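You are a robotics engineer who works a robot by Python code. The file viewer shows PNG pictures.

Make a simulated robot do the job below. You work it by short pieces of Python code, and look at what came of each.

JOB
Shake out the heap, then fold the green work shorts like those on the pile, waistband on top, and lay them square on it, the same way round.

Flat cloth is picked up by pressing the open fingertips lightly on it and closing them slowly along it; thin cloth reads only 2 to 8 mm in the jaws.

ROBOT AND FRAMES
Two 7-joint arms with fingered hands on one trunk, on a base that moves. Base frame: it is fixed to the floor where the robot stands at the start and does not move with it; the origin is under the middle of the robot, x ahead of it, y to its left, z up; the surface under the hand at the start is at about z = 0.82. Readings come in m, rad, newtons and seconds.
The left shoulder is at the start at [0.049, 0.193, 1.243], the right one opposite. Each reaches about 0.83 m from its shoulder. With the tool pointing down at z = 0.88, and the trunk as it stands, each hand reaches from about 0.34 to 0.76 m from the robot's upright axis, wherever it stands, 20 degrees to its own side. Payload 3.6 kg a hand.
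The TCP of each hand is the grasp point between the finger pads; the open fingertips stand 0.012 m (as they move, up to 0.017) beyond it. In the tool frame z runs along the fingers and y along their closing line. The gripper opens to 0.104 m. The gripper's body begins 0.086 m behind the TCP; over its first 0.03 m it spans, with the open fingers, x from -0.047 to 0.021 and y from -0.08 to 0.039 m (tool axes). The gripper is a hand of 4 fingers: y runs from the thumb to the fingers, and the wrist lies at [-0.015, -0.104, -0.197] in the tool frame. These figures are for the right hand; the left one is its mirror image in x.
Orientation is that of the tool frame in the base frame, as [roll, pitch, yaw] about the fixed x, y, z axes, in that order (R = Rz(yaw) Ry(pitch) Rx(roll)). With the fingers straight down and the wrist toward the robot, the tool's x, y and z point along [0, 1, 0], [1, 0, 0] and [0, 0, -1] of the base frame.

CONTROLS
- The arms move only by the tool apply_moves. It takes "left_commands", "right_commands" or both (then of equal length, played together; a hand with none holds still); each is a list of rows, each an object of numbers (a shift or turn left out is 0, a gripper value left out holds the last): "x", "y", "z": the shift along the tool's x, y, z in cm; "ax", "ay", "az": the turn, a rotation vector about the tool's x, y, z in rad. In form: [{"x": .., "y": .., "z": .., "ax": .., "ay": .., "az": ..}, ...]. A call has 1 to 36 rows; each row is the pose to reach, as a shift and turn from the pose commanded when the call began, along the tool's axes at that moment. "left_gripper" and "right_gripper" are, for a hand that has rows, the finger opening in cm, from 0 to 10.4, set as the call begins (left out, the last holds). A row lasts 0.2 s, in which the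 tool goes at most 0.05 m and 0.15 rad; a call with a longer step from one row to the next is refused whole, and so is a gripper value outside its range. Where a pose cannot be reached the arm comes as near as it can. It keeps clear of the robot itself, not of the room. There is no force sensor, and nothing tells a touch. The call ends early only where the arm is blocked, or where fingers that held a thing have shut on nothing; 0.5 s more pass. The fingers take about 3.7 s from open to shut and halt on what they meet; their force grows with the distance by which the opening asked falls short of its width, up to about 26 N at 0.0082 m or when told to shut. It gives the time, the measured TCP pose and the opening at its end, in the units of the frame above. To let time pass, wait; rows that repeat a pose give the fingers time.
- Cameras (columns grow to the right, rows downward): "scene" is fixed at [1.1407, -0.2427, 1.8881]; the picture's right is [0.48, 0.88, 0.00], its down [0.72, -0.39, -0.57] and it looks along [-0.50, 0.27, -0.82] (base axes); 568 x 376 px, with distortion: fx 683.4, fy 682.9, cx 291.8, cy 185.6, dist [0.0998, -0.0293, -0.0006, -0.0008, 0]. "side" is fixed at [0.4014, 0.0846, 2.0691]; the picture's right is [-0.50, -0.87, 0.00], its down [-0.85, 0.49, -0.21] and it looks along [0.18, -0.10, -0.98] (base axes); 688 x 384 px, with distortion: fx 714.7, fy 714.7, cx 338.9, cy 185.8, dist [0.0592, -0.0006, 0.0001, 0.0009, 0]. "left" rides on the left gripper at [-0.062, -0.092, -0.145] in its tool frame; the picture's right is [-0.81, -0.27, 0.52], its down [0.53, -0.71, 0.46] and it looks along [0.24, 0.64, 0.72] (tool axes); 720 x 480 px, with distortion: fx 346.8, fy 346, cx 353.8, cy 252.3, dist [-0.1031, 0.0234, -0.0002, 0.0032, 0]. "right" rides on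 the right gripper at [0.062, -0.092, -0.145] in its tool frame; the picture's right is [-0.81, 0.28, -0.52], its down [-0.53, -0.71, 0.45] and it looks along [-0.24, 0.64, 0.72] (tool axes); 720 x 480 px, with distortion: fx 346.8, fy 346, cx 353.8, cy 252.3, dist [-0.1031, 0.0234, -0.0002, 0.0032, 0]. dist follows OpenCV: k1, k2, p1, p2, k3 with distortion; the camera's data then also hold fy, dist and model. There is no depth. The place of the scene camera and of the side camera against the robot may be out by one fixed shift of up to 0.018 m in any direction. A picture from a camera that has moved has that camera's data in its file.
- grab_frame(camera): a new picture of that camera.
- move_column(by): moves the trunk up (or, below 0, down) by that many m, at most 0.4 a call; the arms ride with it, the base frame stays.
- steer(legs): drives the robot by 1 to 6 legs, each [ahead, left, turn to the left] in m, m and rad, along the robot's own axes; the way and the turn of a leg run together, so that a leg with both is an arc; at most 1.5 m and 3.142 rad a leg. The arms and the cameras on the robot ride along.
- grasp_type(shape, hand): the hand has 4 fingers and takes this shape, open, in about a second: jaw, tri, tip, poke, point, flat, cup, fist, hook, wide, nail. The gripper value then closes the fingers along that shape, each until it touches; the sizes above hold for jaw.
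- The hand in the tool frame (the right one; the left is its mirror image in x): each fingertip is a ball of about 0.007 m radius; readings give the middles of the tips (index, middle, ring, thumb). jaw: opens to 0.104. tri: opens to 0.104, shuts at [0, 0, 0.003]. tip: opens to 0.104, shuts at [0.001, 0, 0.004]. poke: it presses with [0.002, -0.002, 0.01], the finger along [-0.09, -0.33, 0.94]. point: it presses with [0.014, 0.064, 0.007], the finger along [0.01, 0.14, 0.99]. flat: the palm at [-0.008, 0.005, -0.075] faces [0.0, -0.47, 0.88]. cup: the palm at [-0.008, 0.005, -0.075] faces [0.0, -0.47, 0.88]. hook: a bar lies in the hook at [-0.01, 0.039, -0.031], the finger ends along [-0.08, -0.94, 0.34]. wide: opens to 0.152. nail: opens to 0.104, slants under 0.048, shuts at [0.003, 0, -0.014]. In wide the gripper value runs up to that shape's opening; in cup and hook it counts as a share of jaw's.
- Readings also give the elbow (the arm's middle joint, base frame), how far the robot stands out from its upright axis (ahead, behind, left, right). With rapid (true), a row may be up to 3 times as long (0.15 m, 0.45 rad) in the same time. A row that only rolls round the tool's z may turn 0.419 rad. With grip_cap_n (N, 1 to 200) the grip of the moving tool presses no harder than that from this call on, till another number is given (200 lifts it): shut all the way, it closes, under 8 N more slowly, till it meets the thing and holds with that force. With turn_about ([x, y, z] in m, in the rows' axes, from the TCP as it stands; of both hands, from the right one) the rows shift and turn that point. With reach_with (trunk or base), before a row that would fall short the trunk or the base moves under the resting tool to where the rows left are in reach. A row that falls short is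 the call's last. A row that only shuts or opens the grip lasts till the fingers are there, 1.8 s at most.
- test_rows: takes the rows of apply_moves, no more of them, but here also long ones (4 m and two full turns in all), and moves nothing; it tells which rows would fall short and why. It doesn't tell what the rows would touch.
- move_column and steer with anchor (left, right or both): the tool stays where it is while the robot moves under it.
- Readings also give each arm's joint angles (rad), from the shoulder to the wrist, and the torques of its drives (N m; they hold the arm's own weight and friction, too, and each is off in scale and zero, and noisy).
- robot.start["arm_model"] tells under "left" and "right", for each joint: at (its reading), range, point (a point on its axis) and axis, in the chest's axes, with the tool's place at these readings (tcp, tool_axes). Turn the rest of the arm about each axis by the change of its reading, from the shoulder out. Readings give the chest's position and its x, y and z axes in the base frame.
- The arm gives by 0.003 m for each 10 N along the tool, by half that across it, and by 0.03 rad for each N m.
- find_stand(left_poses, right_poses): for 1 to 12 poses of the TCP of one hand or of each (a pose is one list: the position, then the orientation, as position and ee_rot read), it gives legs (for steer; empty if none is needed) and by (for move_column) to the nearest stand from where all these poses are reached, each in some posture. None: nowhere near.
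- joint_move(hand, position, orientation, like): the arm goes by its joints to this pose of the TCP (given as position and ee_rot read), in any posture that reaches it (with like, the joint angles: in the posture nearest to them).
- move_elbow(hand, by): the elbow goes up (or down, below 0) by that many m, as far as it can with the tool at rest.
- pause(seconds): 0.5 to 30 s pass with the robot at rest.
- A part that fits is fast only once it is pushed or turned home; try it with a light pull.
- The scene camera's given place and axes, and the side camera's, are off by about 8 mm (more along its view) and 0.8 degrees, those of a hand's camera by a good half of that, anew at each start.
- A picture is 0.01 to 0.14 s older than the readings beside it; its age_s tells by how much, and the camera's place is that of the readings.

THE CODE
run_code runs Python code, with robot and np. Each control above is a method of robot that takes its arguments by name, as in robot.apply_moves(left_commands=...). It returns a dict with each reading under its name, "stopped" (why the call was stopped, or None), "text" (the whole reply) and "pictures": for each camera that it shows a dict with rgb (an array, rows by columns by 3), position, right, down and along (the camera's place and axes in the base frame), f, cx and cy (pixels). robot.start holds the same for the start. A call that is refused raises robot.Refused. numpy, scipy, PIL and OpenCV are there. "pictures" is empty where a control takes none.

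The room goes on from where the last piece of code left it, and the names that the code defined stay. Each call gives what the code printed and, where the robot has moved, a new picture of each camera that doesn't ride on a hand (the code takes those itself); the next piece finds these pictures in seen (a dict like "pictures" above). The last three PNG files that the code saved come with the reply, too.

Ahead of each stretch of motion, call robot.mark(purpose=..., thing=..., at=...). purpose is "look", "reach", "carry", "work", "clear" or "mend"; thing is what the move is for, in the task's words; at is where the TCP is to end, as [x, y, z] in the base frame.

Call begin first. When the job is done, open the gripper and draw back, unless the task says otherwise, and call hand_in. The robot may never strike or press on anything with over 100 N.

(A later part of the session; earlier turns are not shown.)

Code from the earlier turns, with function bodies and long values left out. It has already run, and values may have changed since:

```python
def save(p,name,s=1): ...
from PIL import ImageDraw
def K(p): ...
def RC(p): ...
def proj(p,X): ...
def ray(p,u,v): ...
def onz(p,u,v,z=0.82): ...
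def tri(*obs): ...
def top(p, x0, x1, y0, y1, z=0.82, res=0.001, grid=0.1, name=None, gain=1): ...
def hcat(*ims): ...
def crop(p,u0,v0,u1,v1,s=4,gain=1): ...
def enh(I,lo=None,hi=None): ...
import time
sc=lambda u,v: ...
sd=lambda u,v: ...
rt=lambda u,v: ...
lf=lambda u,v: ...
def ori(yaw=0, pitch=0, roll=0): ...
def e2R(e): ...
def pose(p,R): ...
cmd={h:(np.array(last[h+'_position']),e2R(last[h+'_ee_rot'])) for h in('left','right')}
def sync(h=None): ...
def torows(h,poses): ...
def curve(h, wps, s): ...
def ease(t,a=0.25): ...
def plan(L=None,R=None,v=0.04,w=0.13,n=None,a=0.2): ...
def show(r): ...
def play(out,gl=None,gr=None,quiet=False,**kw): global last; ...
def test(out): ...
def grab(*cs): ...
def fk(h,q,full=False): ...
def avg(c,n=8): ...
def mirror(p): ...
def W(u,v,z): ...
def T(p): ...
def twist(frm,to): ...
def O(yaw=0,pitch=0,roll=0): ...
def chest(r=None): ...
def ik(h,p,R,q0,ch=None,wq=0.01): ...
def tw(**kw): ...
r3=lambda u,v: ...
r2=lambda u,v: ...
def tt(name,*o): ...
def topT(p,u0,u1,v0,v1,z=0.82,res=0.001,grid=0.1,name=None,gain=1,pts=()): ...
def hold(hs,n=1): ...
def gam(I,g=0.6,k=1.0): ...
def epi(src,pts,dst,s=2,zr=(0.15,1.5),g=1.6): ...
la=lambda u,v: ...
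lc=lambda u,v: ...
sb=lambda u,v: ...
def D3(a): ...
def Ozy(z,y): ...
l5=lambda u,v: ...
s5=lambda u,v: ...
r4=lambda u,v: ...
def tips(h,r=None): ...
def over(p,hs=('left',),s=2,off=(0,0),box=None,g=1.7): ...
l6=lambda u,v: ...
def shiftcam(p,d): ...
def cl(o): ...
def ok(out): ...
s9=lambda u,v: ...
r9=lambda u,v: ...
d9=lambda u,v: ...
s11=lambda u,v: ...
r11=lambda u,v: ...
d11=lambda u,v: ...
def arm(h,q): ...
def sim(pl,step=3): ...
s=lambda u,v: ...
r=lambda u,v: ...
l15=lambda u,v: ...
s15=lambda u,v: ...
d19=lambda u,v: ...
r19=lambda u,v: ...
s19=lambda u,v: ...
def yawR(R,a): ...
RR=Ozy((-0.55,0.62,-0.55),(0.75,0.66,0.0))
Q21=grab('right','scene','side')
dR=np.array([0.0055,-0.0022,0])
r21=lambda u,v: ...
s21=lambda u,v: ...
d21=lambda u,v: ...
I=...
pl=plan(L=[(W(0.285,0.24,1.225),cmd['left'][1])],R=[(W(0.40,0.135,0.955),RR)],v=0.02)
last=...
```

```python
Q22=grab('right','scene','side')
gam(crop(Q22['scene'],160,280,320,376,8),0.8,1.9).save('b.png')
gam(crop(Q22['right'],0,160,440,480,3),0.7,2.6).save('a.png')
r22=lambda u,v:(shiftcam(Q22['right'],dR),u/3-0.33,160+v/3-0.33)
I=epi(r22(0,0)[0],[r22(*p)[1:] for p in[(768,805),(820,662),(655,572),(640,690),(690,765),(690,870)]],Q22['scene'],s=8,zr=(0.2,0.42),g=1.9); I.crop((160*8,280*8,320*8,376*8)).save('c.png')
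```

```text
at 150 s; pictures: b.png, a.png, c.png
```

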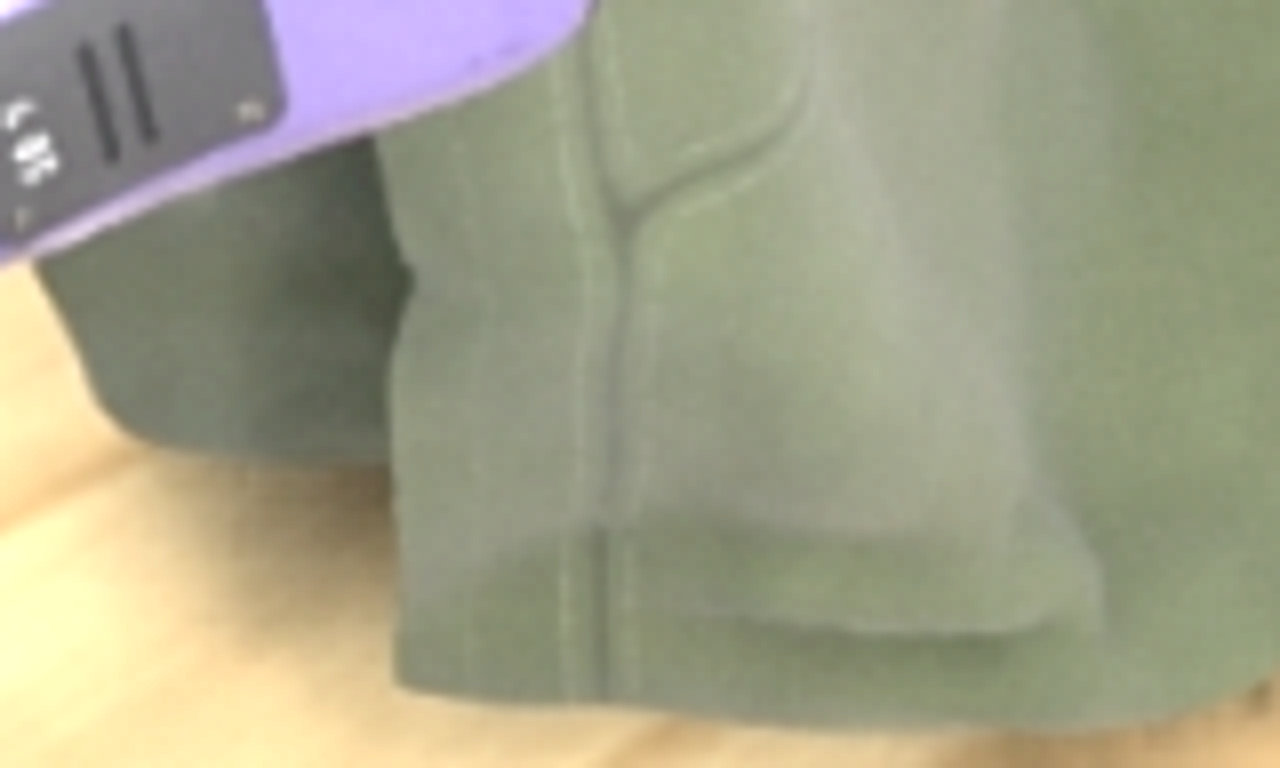

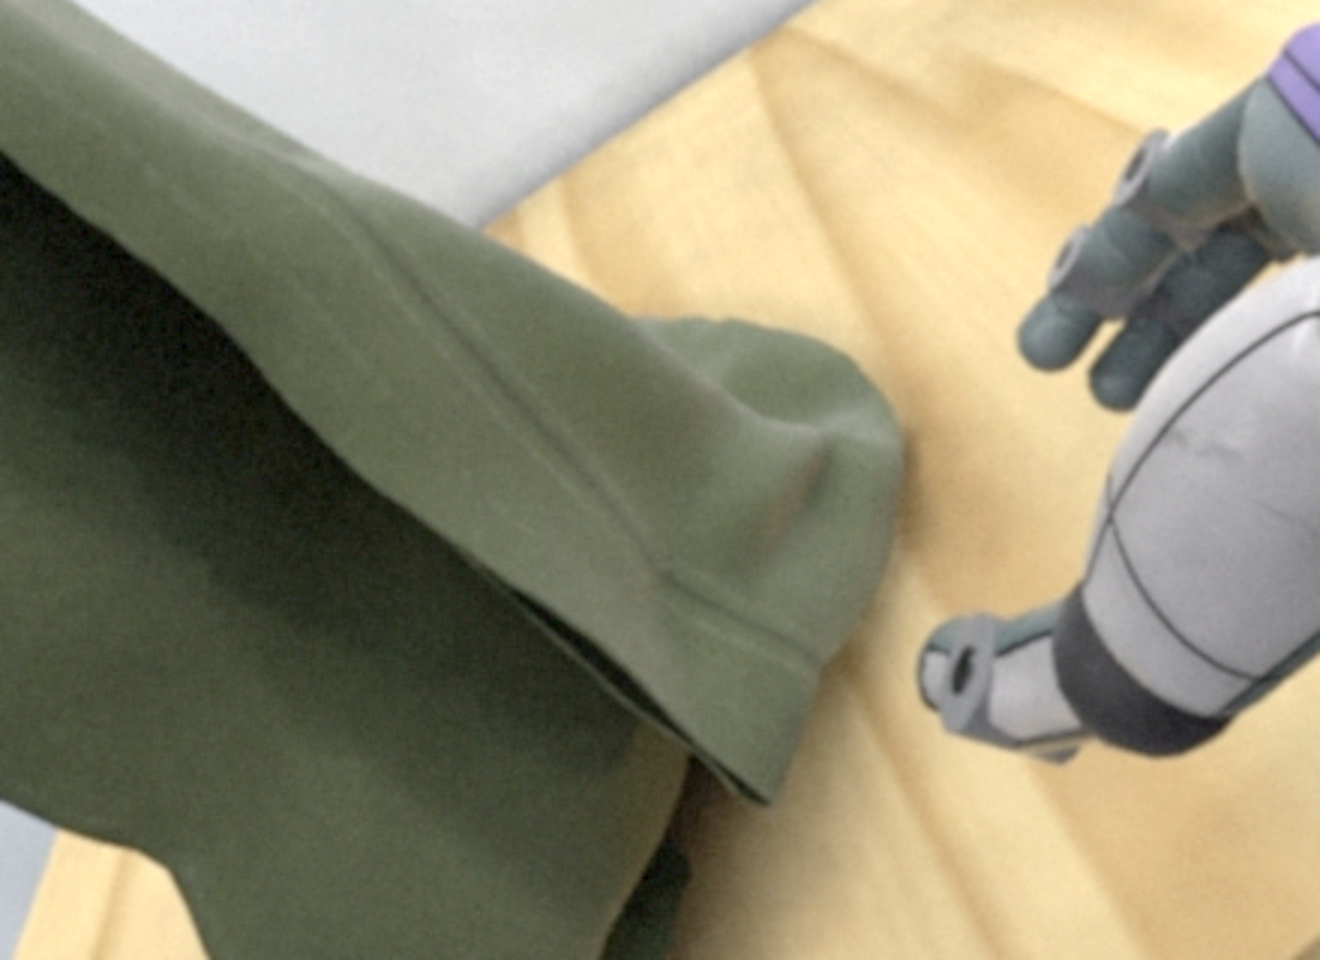

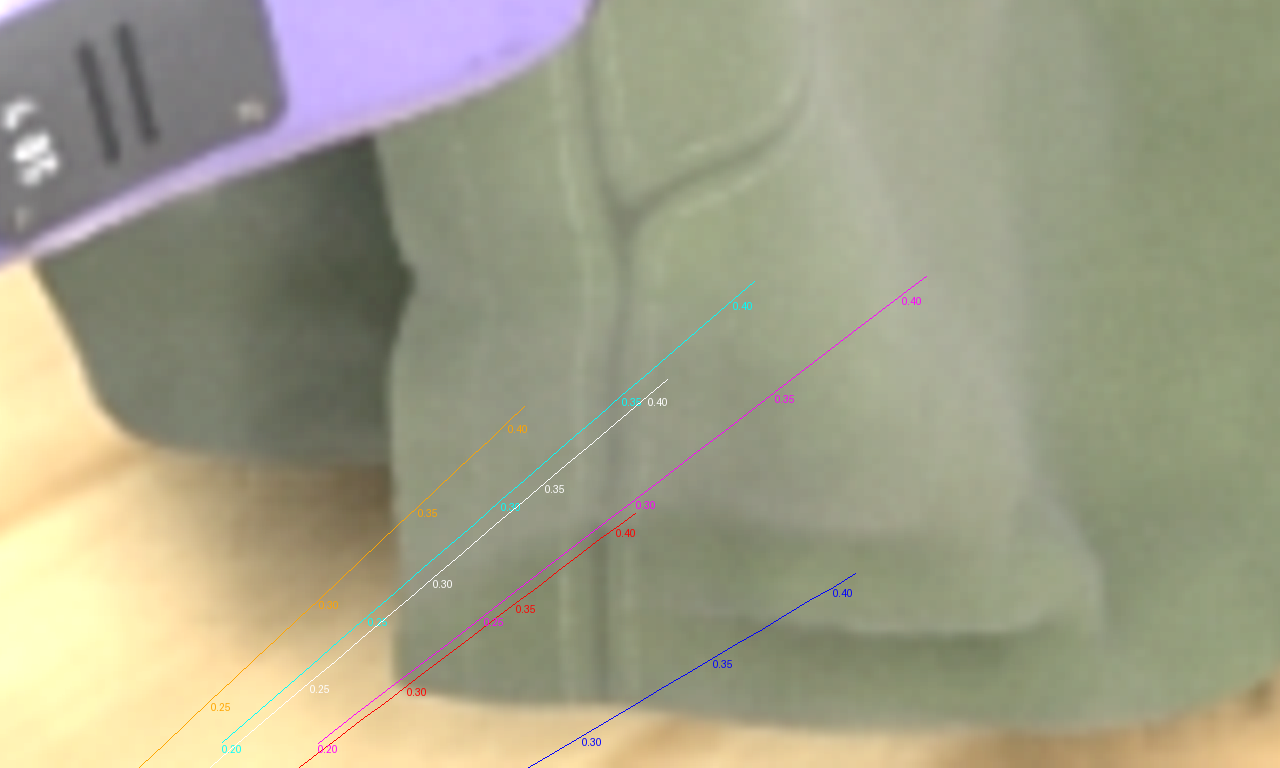

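```python
s22=lambda u,v:(Q22['scene'],160+u/8-0.44,280+v/8-0.44)
c=tt('corner',r22(770,803),s22(397,686))
e=tt('seam end',r22(820,662),s22(603,703))
k=tt('seam kink',r22(665,572),s22(603,528))
m=tt('edge',r22(640,690),s22(398,596))
o=r22(690,870);d=ray(*o);print('leg hem',[T(o[0]['position']+t*d) for t in(0.33,0.35,0.37)])
o=r22(690,765);d=ray(*o);print('leg hem',[T(o[0]['position']+t*d) for t in(0.33,0.35,0.37)])
c,e,k,m=map(T,(c,e,k,m))
n=np.cross(e-c,k-e);n/=np.linalg.norm(n);print('normal',n,'into',(e-c)/np.linalg.norm(e-c),'along',(k-e)/np.linalg.norm(k-e))
```

```text
corner [0.371 0.088 0.87 ] [0.8 0.8]
seam end [0.396 0.118 0.868] [1.5 1.5]
seam kink [0.385 0.129 0.917] [0.7 0.7]
edge [0.376 0.09  0.924] [0.5 0.5]
leg hem [array([0.337, 0.101, 0.852]), array([0.329, 0.112, 0.838]), array([0.321, 0.124, 0.823])]
leg hem [array([0.35 , 0.121, 0.863]), array([0.343, 0.134, 0.849]), array([0.336, 0.147, 0.836])]
normal [ 0.748 -0.589  0.305] into [ 0.63   0.775 -0.049] along [-0.228  0.204  0.952]
at 150 s; pictures: none, as the robot has not moved
```

```python
g=np.array([0.386,0.108,0.888])
for z,y in [((0.2,0.65,-0.73),(0.97,-0.25,0.04)),((0.25,0.75,-0.6),(0.95,-0.3,0.05)),((0.1,0.72,-0.68),(0.97,-0.1,0.1)),((0.2,0.62,-0.75),(0.9,-0.05,0.3)),((0.35,0.6,-0.72),(0.88,-0.3,0.25))]:
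    Rg=Ozy(z,y)
    pre=g-np.array([0.6,0.8,0])*0.06
    pl=plan(R=[(W(*pre)+[0,0,0.01],Rg),(W(*g),Rg)],v=0.03)
    q,e1,e2=ik('right',W(*g),Rg,np.array(last['right_joint angles']))
    print(z,y,np.round(q,2),round(e1,3),arm('right',q)[[0,2]].ravel(),'cam',T(W(*g)+Rg@np.array([0.062,-0.092,-0.145])),ok(pl))
print(arm('left',np.array(last['left_joint angles'])))
```

```text
right hand would fall short: row 9, 10, 11, 12, 13 (row 9: the arm would meet the robot's body; short by 0.008 m and 0.14 rad; no clear posture reaches the last pose from here; it does with the base 0.1 m ahead and 0.0 to the left; it does with the tool turned by [0.017, 0.192, 0.175] rad about the base axes; with reach_with the robot looks for a place from which the rows are in reach)
right fingertips at the last pose, as now bent (base frame): [[0.8, -0.152, 0.89], [0.799, -0.165, 0.879], [0.796, -0.179, 0.87], [0.735, -0.147, 0.884]]
(0.2, 0.65, -0.73) (0.97, -0.25, 0.04) [ 0.97 -0.4  -0.88  0.96 -0.71 -2.01  2.76] 0.0 [ 0.474 -0.18   1.026  0.243 -0.005  1.018] cam [0.278 0.081 1.032] False
right hand would fall short: row 9, 10, 11, 12, 13 (row 9: the arm would meet the robot's body; short by 0.007 m and 0.122 rad; another posture of the arm reaches the last pose; with reach_with the robot looks for a place from which the rows are in reach)
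right fingertips at the last pose, as now bent (base frame): [[0.8, -0.154, 0.891], [0.799, -0.164, 0.878], [0.796, -0.177, 0.867], [0.736, -0.145, 0.885]]
(0.25, 0.75, -0.6) (0.95, -0.3, 0.05) [ 0.98 -0.4  -0.99  0.88 -0.7  -2.    2.95] 0.0 [ 0.473 -0.18   1.026  0.234 -0.02   0.991] cam [0.27  0.061 1.021] False
(0.1, 0.72, -0.68) (0.97, -0.1, 0.1) [ 0.91 -0.27 -1.02  1.17 -0.71 -1.96  2.67] 0.0 [ 0.51  -0.188  1.     0.262 -0.038  1.004] cam [0.28  0.052 1.025] True
right hand would fall short: row 8, 9 (row 8: the arm would meet the robot's body; short by 0.008 m and 0.105 rad; no clear posture reaches the last pose from here; it does with the base 0.071 m ahead and 0.071 to the left; it does with the tool turned by [-0.052, 0.192, 0.157] rad about the base axes; with reach_with the robot looks for a place from which the rows are in reach)
right fingertips at the last pose, as now bent (base frame): [[0.797, -0.144, 0.896], [0.802, -0.157, 0.886], [0.805, -0.173, 0.879], [0.736, -0.155, 0.877]]
(0.2, 0.62, -0.75) (0.9, -0.05, 0.3) [ 0.97 -0.32 -1.04  1.04 -0.7  -2.01  2.49] 0.0 [ 0.494 -0.178  1.015  0.248 -0.027  1.001] cam [0.258 0.066 1.011] False
right hand would fall short: row 9, 10, 11, 12, 13, 14 (row 9: the arm would meet the robot's body; short by 0.008 m and 0.14 rad; no clear posture reaches the last pose from here; it does with the base 0.0 m ahead and 0.1 to the left; it does with the tool turned by [0.0, 0.192, 0.175] rad about the base axes; with reach_with the robot looks for a place from which the rows are in reach)
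right fingertips at the last pose, as now bent (base frame): [[0.799, -0.153, 0.896], [0.8, -0.166, 0.885], [0.798, -0.181, 0.876], [0.737, -0.146, 0.878]]
(0.35, 0.6, -0.72) (0.88, -0.3, 0.25) [ 1.03 -0.4  -0.95  0.81 -0.67 -2.01  2.75] 0.02 [ 0.473 -0.169  1.036  0.244  0.003  0.992] cam [0.254 0.093 1.013] False
[[ 0.147 -0.055  1.256]
 [ 0.241 -0.037  1.27 ]
 [ 0.434 -0.058  1.295]
 [ 0.422 -0.006  1.284]]
at 150 s; pictures: scene, side
```

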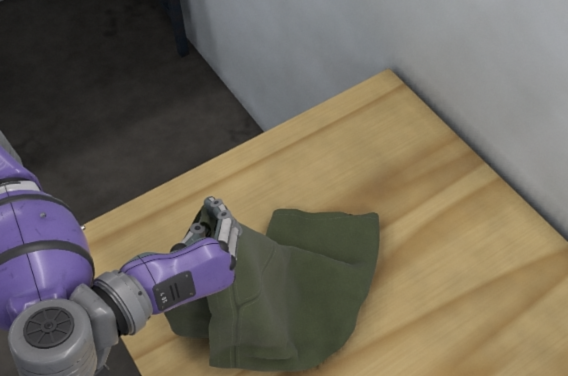

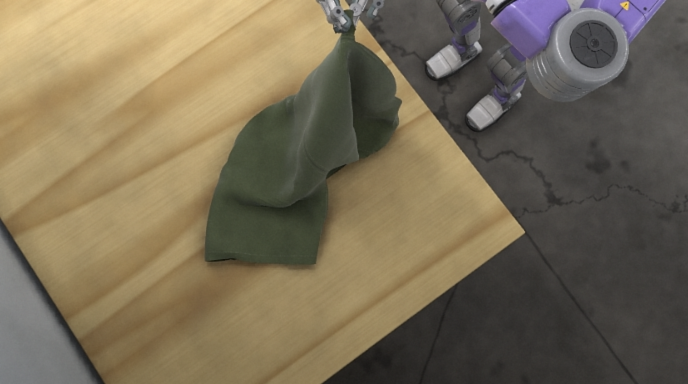

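```python
import inspect
P={c:avg(c,6) for c in ['scene','side','left','right']}
hcat(gam(crop(P['scene'],0,0,568,376,2),0.8,1.2)).save('a.png')
gam(crop(P['side'],0,0,688,384,2),0.8,1.2).save('b.png')
hcat(gam(crop(P['left'],0,0,720,480,1),0.8,1.5),gam(crop(P['right'],0,0,720,480,1),0.8,1.5)).save('c.png')
print(last['text'])
```

```text
clock: 146.8
left_position: [0.7372, -0.125, 1.2257]
left_ee_rot: [2.795, -1.198, 2.921]
left_opening: 0.0
left_shape: jaw
left_fingertips: [[-0.0074, 0.0042, 0.0051], [0.0126, -0.0002, 0.0042], [0.0268, 0.0001, 0.0008], [-0.0004, -0.0082, 0.0034]]
left_joint angles: [1.955, 0.36, -1.426, 2.042, 0.262, -1.93, 0.257]
left_joint torques: [13.59, -0.51, 8.73, -1.59, -1.35, -0.16, 0.05]
left_elbow: [0.546, -0.339, 1.256]
right_position: [0.861, -0.2183, 0.9555]
right_ee_rot: [3.138, -0.986, 2.396]
right_opening: 0.0504
right_shape: jaw
right_fingertips: [[0.0057, 0.0315, 0.0037], [-0.0108, 0.034, 0.0042], [-0.0281, 0.0319, -0.0003], [-0.0003, -0.0328, 0.0033]]
right_joint angles: [0.628, 0.597, -1.03, 2.33, -0.475, -1.452, 2.339]
right_joint torques: [6.75, 1.78, 3.41, 5.83, -0.92, 0.42, -0.04]
right_elbow: [1.187, -0.488, 0.985]
trunk travel left (down, up): [-0.47, 0.066]
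robot x, y, heading: [0.8578, -0.6599, 1.677]
stands out: [0.56, 0.26, 0.33, 0.42]
chest position: [0.8533, -0.6304, 1.2504]
chest axes: [[-0.0975, 0.932, -0.3491], [-0.9946, -0.1039, 0.0006], [-0.0357, 0.3473, 0.9371]]
at 150 s; pictures: a.png, b.png, c.png
```

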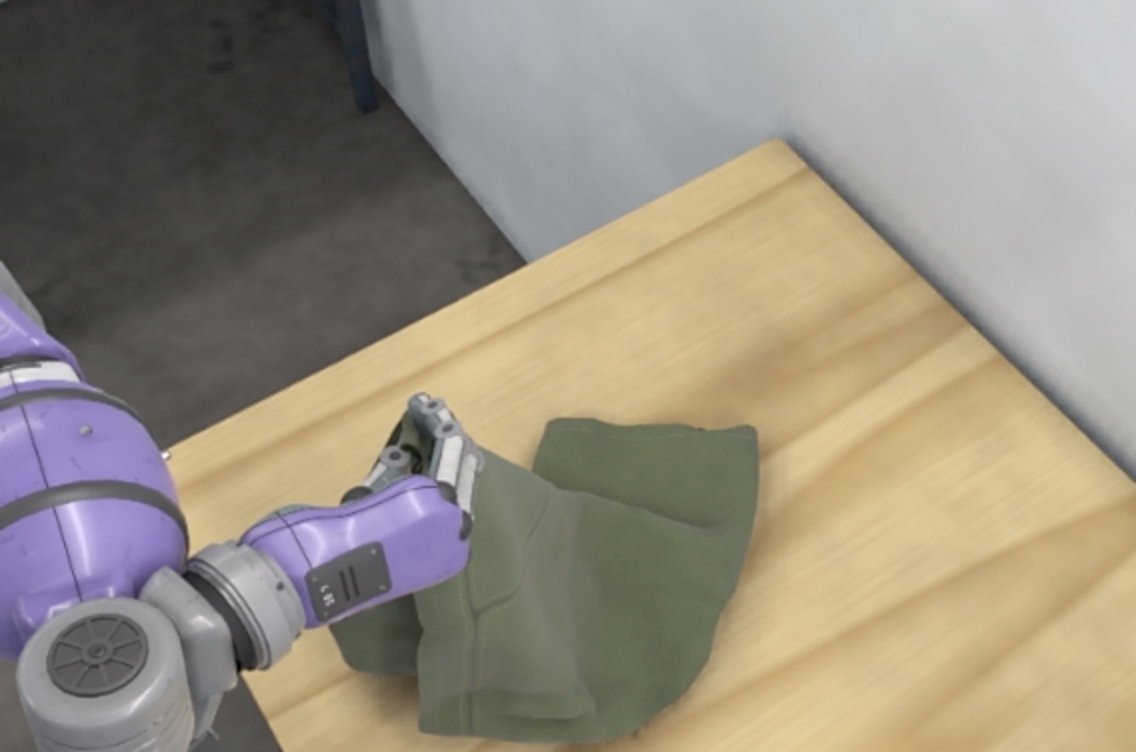

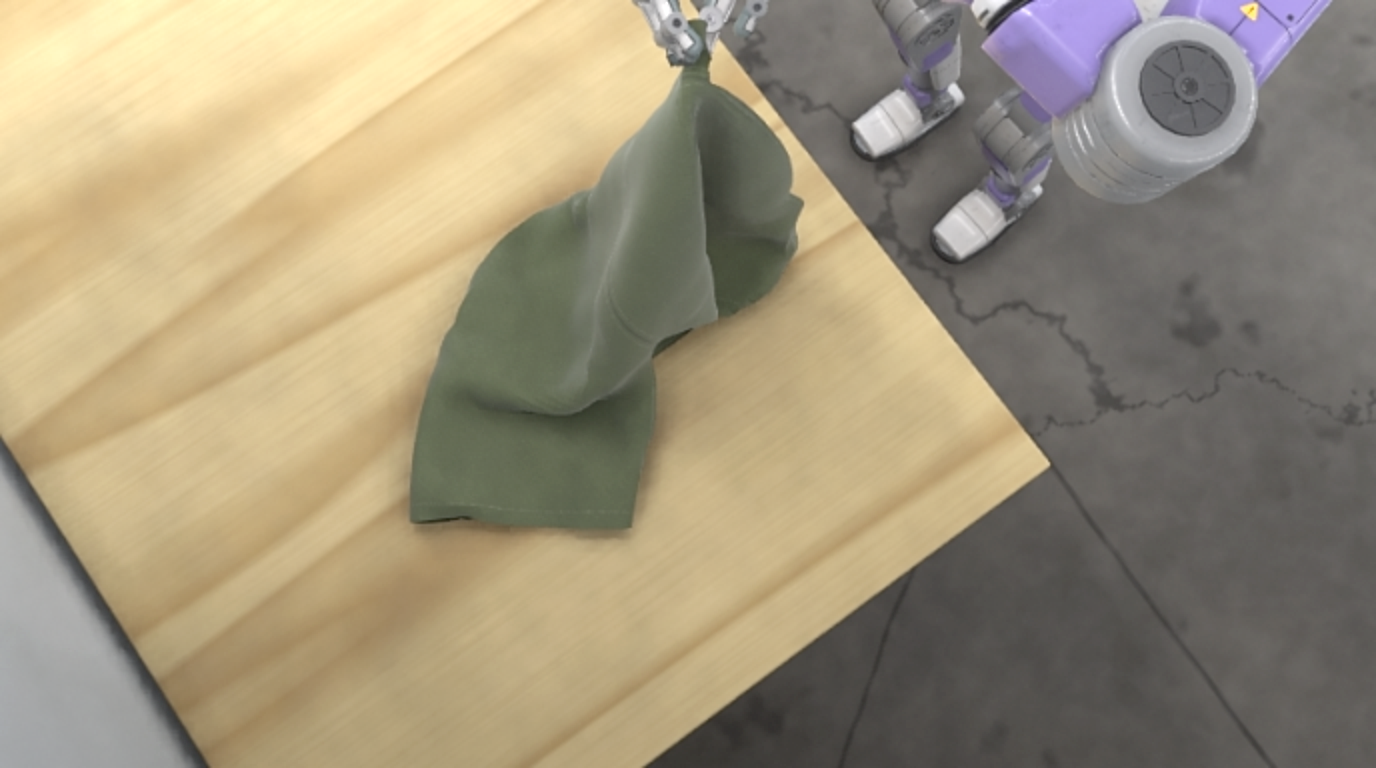

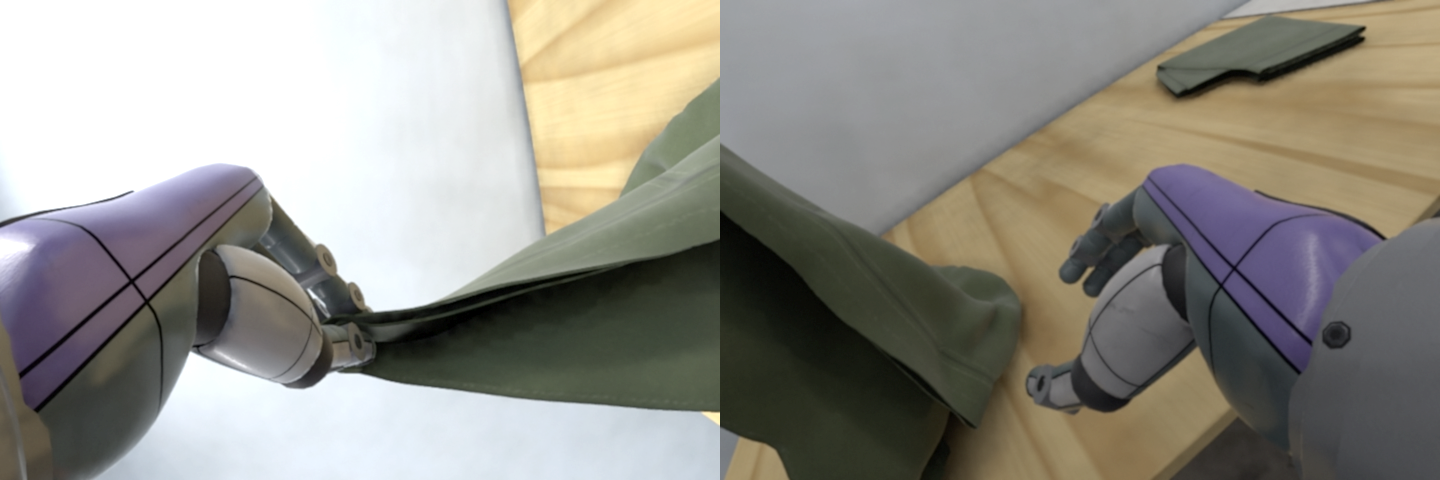

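```python
dR=[0.0055,-0.0022,0]; dL=[0.001,-0.0072,0]
pr=shiftcam(P['right'],dR)
tt('corner',(pr,255,428),(P['scene'],210,366))
tt('corner',(pr,255,428),(P['side'],401,101))
tt('nearleg hem',(P['scene'],164,316),(P['side'],358,159))
g=W(0.386,0.108,0.888)
for zz,yy in [((0.1,0.72,-0.68),(0.97,-0.1,0.1)),((0.0,0.72,-0.68),(0.97,0.0,0.0)),((0.0,0.8,-0.6),(0.97,-0.2,-0.25)),((0.1,0.85,-0.5),(0.97,-0.2,-0.1)),((0.1,0.6,-0.8),(0.97,-0.3,-0.1)),((-0.15,0.7,-0.7),(0.9,-0.25,-0.4)),((-0.3,0.6,-0.7),(0.8,-0.35,-0.6))]:
    R=Ozy(zz,yy)
    pre=g-0.05*D3((0.3,0.85,-0.4))
    pl=plan(R=[(pre,R),(g,R)])
    q=np.array(last['right_joint angles'])
    for pp,RR in pl['right']: q,e,e2=ik('right',pp,RR,q)
    print(zz,yy,ok(pl),np.round(q,2),round(e,3),round(e2,3), 'y.n',round(float(R[:,1]@D3((0.76,-0.62,0))),2))
print(T(P['side']['position']))
```

```text
corner [0.371 0.088 0.869] [0.6 0.6]
corner [0.342 0.072 0.866] [33.2 33.2]
nearleg hem [0.261 0.121 0.827] [53.6 53.6]
(0.1, 0.72, -0.68) (0.97, -0.1, 0.1) True [ 0.83 -0.32 -0.91  1.17 -0.86 -1.9   2.61] 0.0 0.0 y.n 0.8
(0.0, 0.72, -0.68) (0.97, 0.0, 0.0) True [ 0.82 -0.23 -0.96  1.31 -0.76 -1.88  2.59] 0.0 0.0 y.n 0.76
(0.0, 0.8, -0.6) (0.97, -0.2, -0.25) True [ 0.78 -0.29 -0.85  1.31 -0.78 -1.85  2.86] 0.0 0.0 y.n 0.84
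(0.1, 0.85, -0.5) (0.97, -0.2, -0.1) True [ 0.79 -0.32 -0.92  1.16 -0.92 -1.85  2.94] 0.0 0.0 y.n 0.85
right hand would fall short: row 9, 10, 11, 12 (row 9: the arm would meet the robot's body; short by 0.011 m and 0.14 rad; the last pose is in reach with the trunk moved by 0.05 m; with reach_with the robot looks for a place from which the rows are in reach)
right fingertips at the last pose, as now bent (base frame): [[0.8, -0.153, 0.885], [0.797, -0.167, 0.875], [0.792, -0.182, 0.868], [0.735, -0.146, 0.889]]
(0.1, 0.6, -0.8) (0.97, -0.3, -0.1) False [ 0.94 -0.4  -0.74  1.08 -0.67 -2.    2.71] 0.0 0.0 y.n 0.9
(-0.15, 0.7, -0.7) (0.9, -0.25, -0.4) True [ 0.78 -0.27 -0.72  1.45 -0.57 -1.87  2.76] 0.0 0.0 y.n 0.81
(-0.3, 0.6, -0.7) (0.8, -0.35, -0.6) True [ 0.77 -0.27 -0.56  1.54 -0.36 -1.88  2.73] 0.0 0.0 y.n 0.76
[0.044 0.381 2.069]
at 150 s; pictures: scene, side
```

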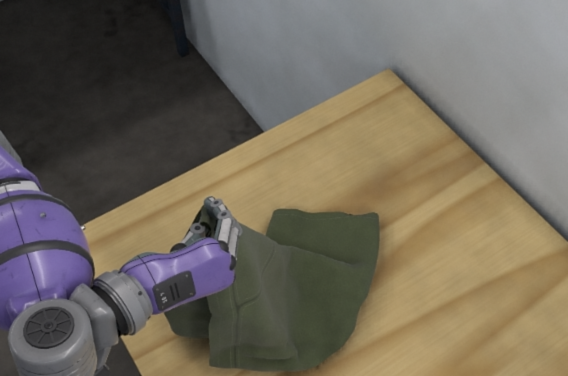

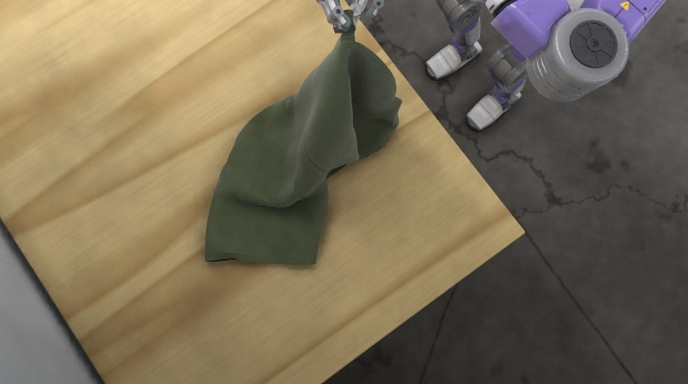

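```python
Rg=Ozy((0.05,0.8,-0.6),(0.97,-0.2,-0.15))
g=W(0.386,0.108,0.888)
pts={'corner':W(0.371,0.088,0.869),'g':g,'thumb':g+Rg@[0,-0.033,0.003],'idx':g+Rg@[0.006,0.032,0.003],'ring':g+Rg@[-0.028,0.032,0],'cam':g+Rg@[0.062,-0.092,-0.145],'thb':g+Rg@[0,-0.06,-0.07]}
for k_,x in pts.items(): print(k_,T(x))
ims=[]
for c,box,s in [('side',(280,0,440,200),4),('scene',(130,180,330,376),4)]:
    I=gam(crop(P[c],*box,s),0.8,1.3);D=ImageDraw.Draw(I)
    for k_,x in pts.items():
        u,v=proj(P[c],x)[0]; x_,y_=(u-box[0]+.5)*s,(v-box[1]+.5)*s; D.ellipse([x_-4,y_-4,x_+4,y_+4],outline='red'); D.text((x_+5,y_),k_,fill='red')
    ims.append(I)
hcat(*ims).save('a.png')
epi(P['side'],[(401,101),(397,125),(358,159),(385,60)],P['scene'],2,(0.9,1.4),1.2).save('b.png')
epi(P['side'],[(401,101),(397,125),(358,159),(385,60)],pr,2,(0.9,1.4),2).save('c.png')
```

```text
corner [0.371 0.088 0.869]
g [0.386 0.108 0.888]
thumb [0.354 0.116 0.892]
idx [0.419 0.108 0.886]
ring [0.41  0.086 0.861]
cam [0.304 0.044 1.038]
thb [0.324 0.063 0.94 ]
at 150 s; pictures: a.png, b.png, c.png
```

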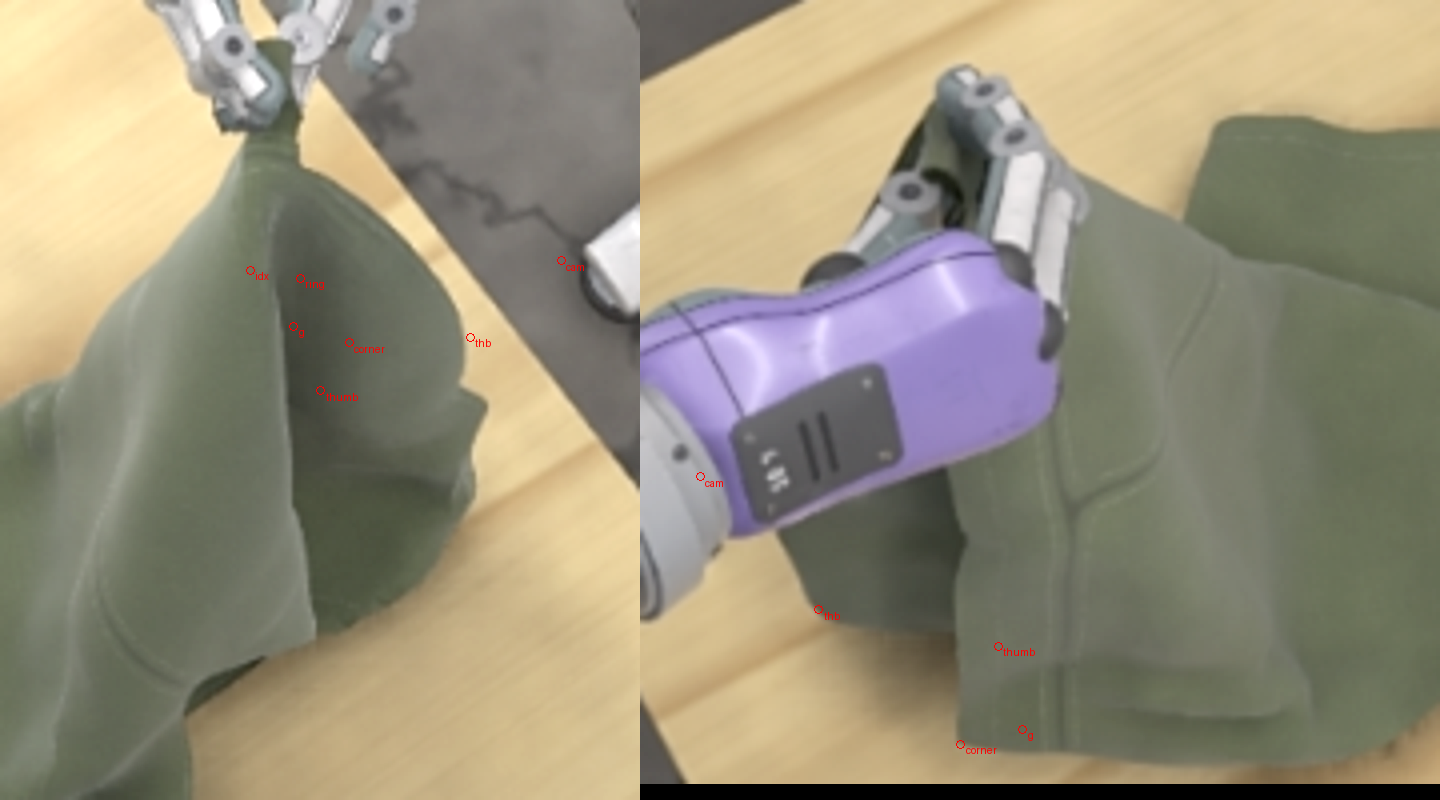

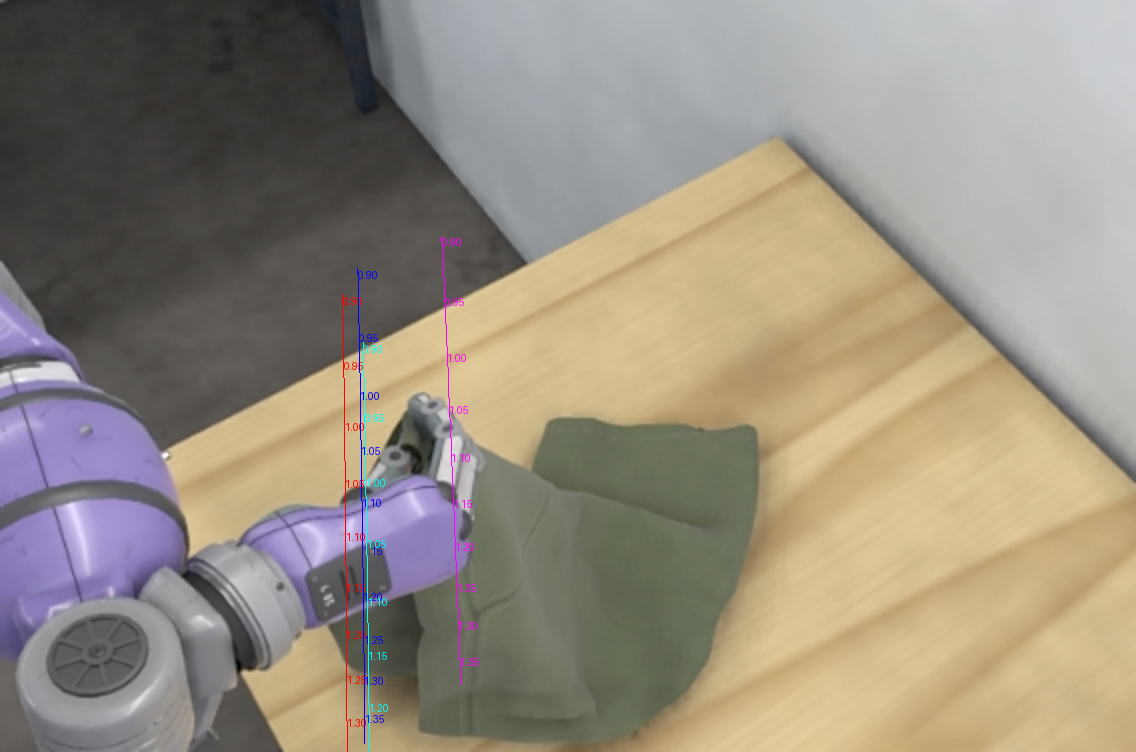

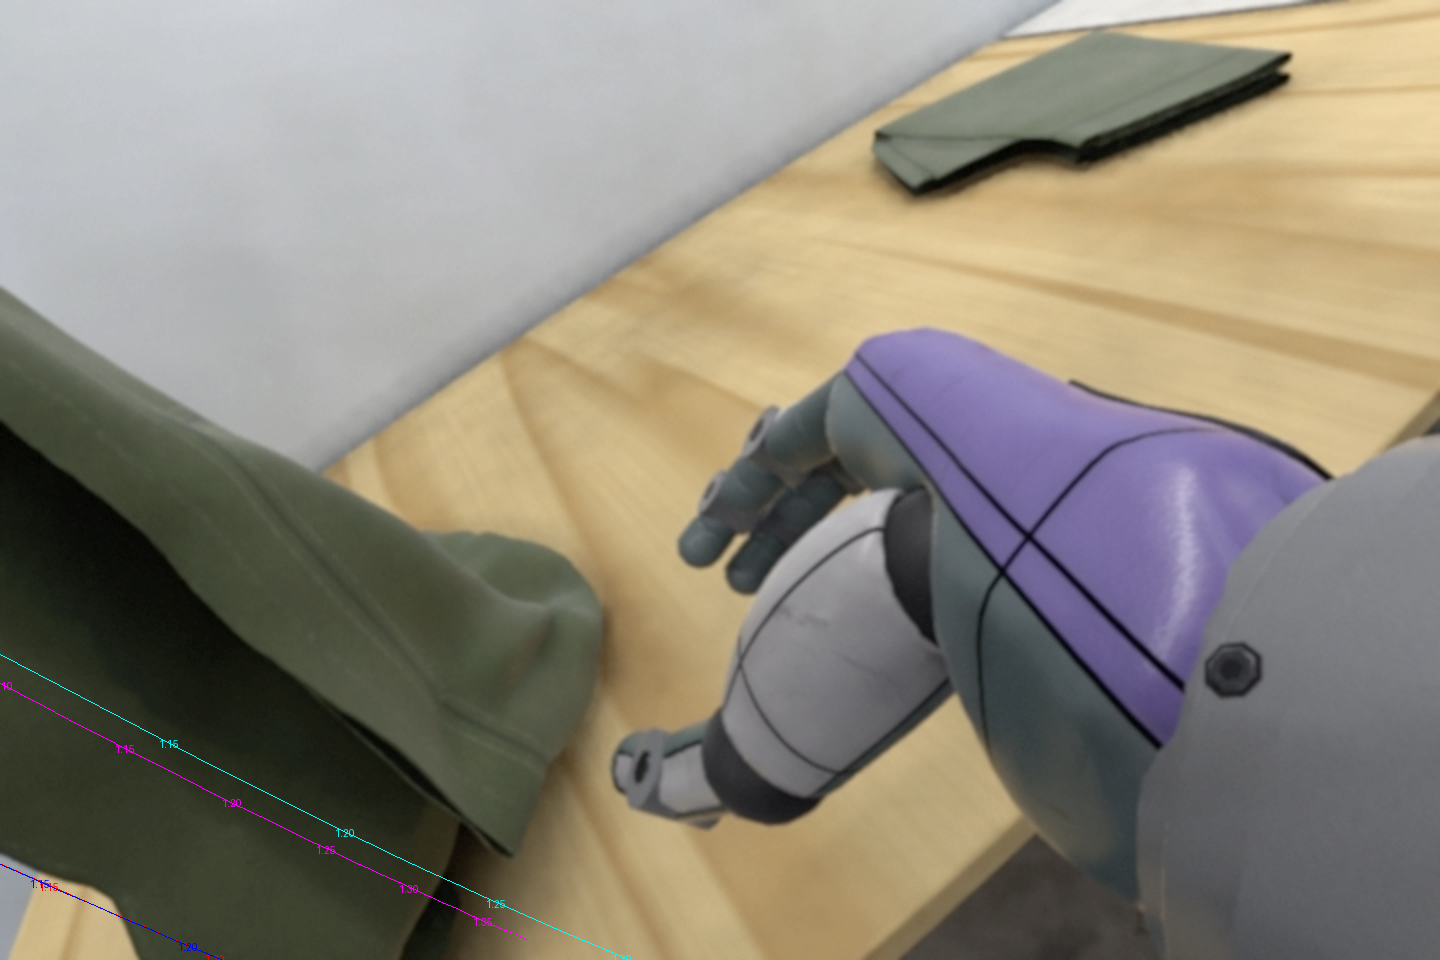

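```python
plc=shiftcam(P['left'],dL)
epi(P['side'],[(365,45),(385,60),(394,75),(396,90),(401,101)],plc,2,(0.8,1.4),1.5).save('a.png')
for u,v in [(365,45),(385,60),(394,75),(396,90),(401,101),(397,125),(380,150),(360,158)]:
    print((u,v),[tuple(T(P['side']['position']+t*ray(P['side'],u,v))) for t in (1.0,1.1,1.2,1.28)])
```

```text
(365, 45) [(np.float64(0.3427329475139767), np.float64(0.12484062994556243), np.float64(1.1497762516756072)), (np.float64(0.3725930060119068), np.float64(0.09921222062761868), np.float64(1.0578438768431677)), (np.float64(0.40245306450983703), np.float64(0.07358381130967492), np.float64(0.9659115020107285)), (np.float64(0.4263411113081812), np.float64(0.053081083855319906), np.float64(0.892365602144777))]
(385, 60) [(np.float64(0.3111553425806304), np.float64(0.11350160089149777), np.float64(1.1433156878768314)), (np.float64(0.3378576405852258), np.float64(0.08673928866814754), np.float64(1.0507372566645143)), (np.float64(0.3645599385898214), np.float64(0.05997697644479729), np.float64(0.9581588254521975)), (np.float64(0.3859217769934978), np.float64(0.038567126666117085), np.float64(0.8840960804823439))]
(394, 75) [(np.float64(0.28820935228867495), np.float64(0.11440687005313387), np.float64(1.1367438395519878)), (np.float64(0.3126170512640749), np.float64(0.0877350847459472), np.float64(1.0435082235071864)), (np.float64(0.33702475023947487), np.float64(0.06106329943876063), np.float64(0.9502726074623853)), (np.float64(0.3565509094197949), np.float64(0.03972587119301131), np.float64(0.8756841146265442))]
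(396, 90) [(np.float64(0.2707913852267082), np.float64(0.1231213473418112), np.float64(1.1299195351708113)), (np.float64(0.29345728749591155), np.float64(0.09732100976349226), np.float64(1.0360014886878923)), (np.float64(0.31612318976511483), np.float64(0.07152067218517344), np.float64(0.9420834422049735)), (np.float64(0.3342559115804774), np.float64(0.05088040212251831), np.float64(0.8669490050186384))]
(401, 101) [(np.float64(0.2549705044713547), np.float64(0.1257497086483676), np.float64(1.1255265371017749)), (np.float64(0.2760543186650226), np.float64(0.10021220720070434), np.float64(1.0311691908119525)), (np.float64(0.2971381328586907), np.float64(0.07467470575304111), np.float64(0.9368118445221301)), (np.float64(0.314005184213625), np.float64(0.05424470459491051), np.float64(0.8613259674902718))]
(397, 125) [(np.float64(0.23245086716019192), np.float64(0.14812746681444725), np.float64(1.1150306003401202)), (np.float64(0.2512827176227436), np.float64(0.12482774118339193), np.float64(1.0196236603741322)), (np.float64(0.27011456808529527), np.float64(0.10152801555233668), np.float64(0.9242167204081444)), (np.float64(0.2851800484553366), np.float64(0.08288823504749245), np.float64(0.8478911684353541))]
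(380, 150) [(np.float64(0.21915940742698048), np.float64(0.18622463072436368), np.float64(1.1040199579628176)), (np.float64(0.23666211191621106), np.float64(0.1667346214843), np.float64(1.007511953759099)), (np.float64(0.25416481640544164), np.float64(0.14724461224423638), np.float64(0.911003949555381)), (np.float64(0.26816697999682604), np.float64(0.13165260485218544), np.float64(0.8337975461924063))]
(360, 158) [(np.float64(0.22674905961861225), np.float64(0.21497807208385045), np.float64(1.100055918291658)), (np.float64(0.245010729327006), np.float64(0.19836340697973542), np.float64(1.003151510120824)), (np.float64(0.2632723990353996), np.float64(0.18174874187562048), np.float64(0.9062471019499898)), (np.float64(0.2778817348021147), np.float64(0.16845700979232847), np.float64(0.8287235754133224))]
at 150 s; pictures: a.png
```

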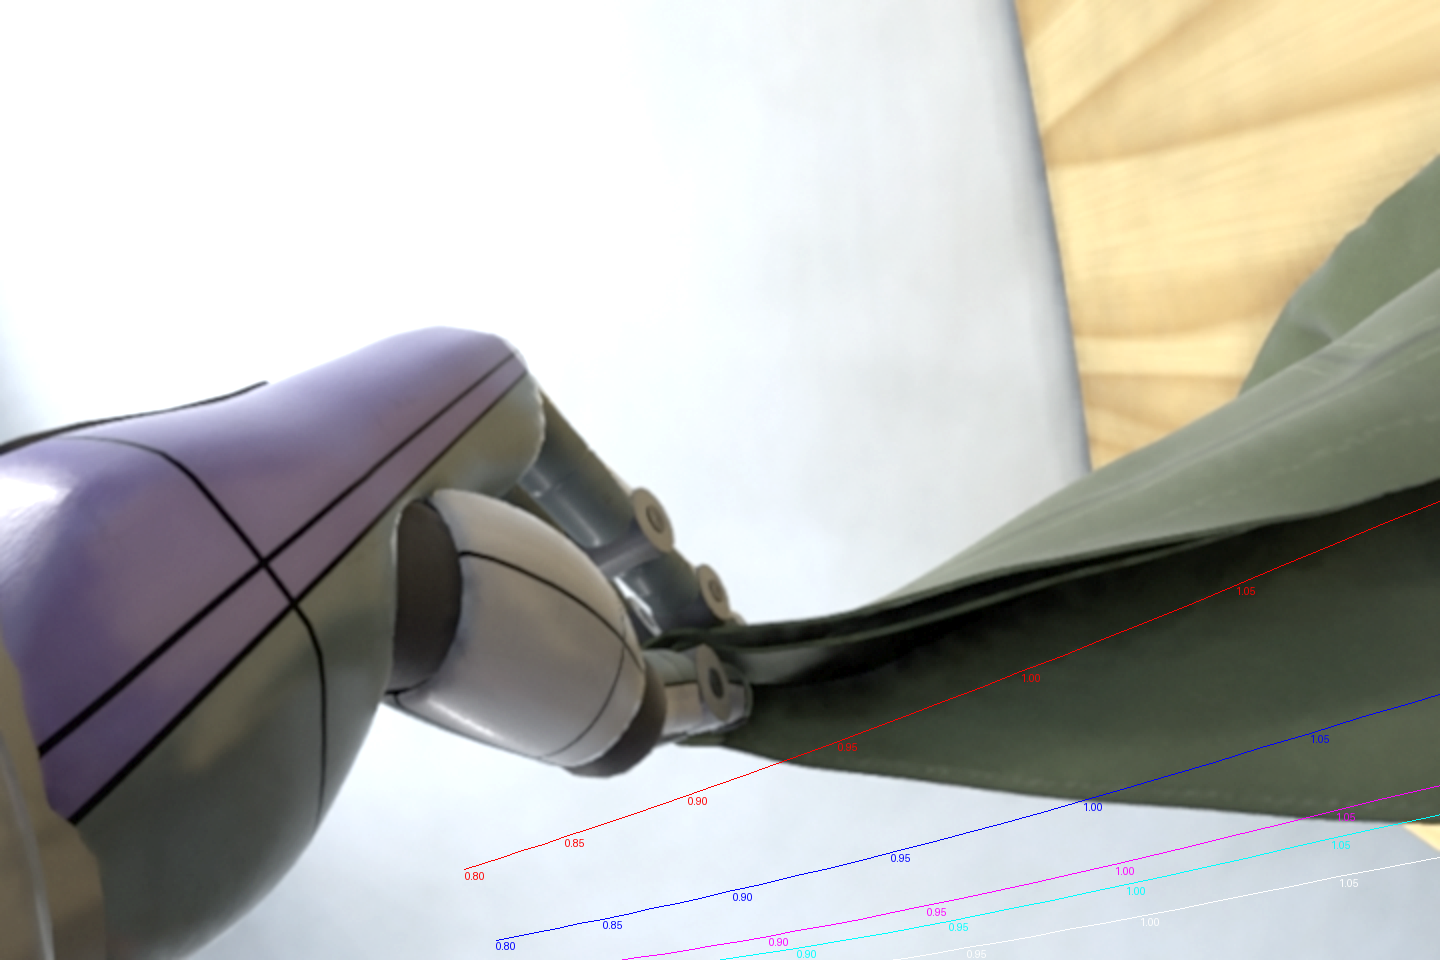

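```python
Rg=Ozy((0.02,0.8,-0.6),(0.97,-0.18,-0.2))
g=W(0.386,0.108,0.888)
pre=W(0.378,0.045,0.915)
full=plan(R=[(pre,Rg),(g,Rg)])
pl=plan(R=[(pre,Rg)],v=0.03,w=0.1)
print(ok(full),ok(pl))
if ok(full) and ok(pl):
    robot.mark(purpose='reach',thing='free waistband corner of the green work shorts',at=g.tolist())
    play(pl,gr=4.4)
    P={c:avg(c,4) for c in ['scene','side','right']}
    over(shiftcam(P['right'],dR),('right',),2,g=2).save('a.png')
    gam(crop(P['scene'],100,150,400,376,4),0.8,1.3).save('b.png')
```

```text
True True
t=152.5 stopped: None
  left [ 0.737 -0.124  1.225] err [-0.5  0.5 -0.4] rot err 0.000 open 0.0 q [ 1.96  0.36 -1.43  2.04  0.26 -1.93  0.26]
  right [ 0.765 -0.218  0.915] err [-0.6  0.2 -0.2] rot err 0.003 open 0.0449 q [ 0.66 -0.29 -0.96  1.53 -0.92 -2.01  2.75]
at 153 s; pictures: scene, side, a.png, b.png
```

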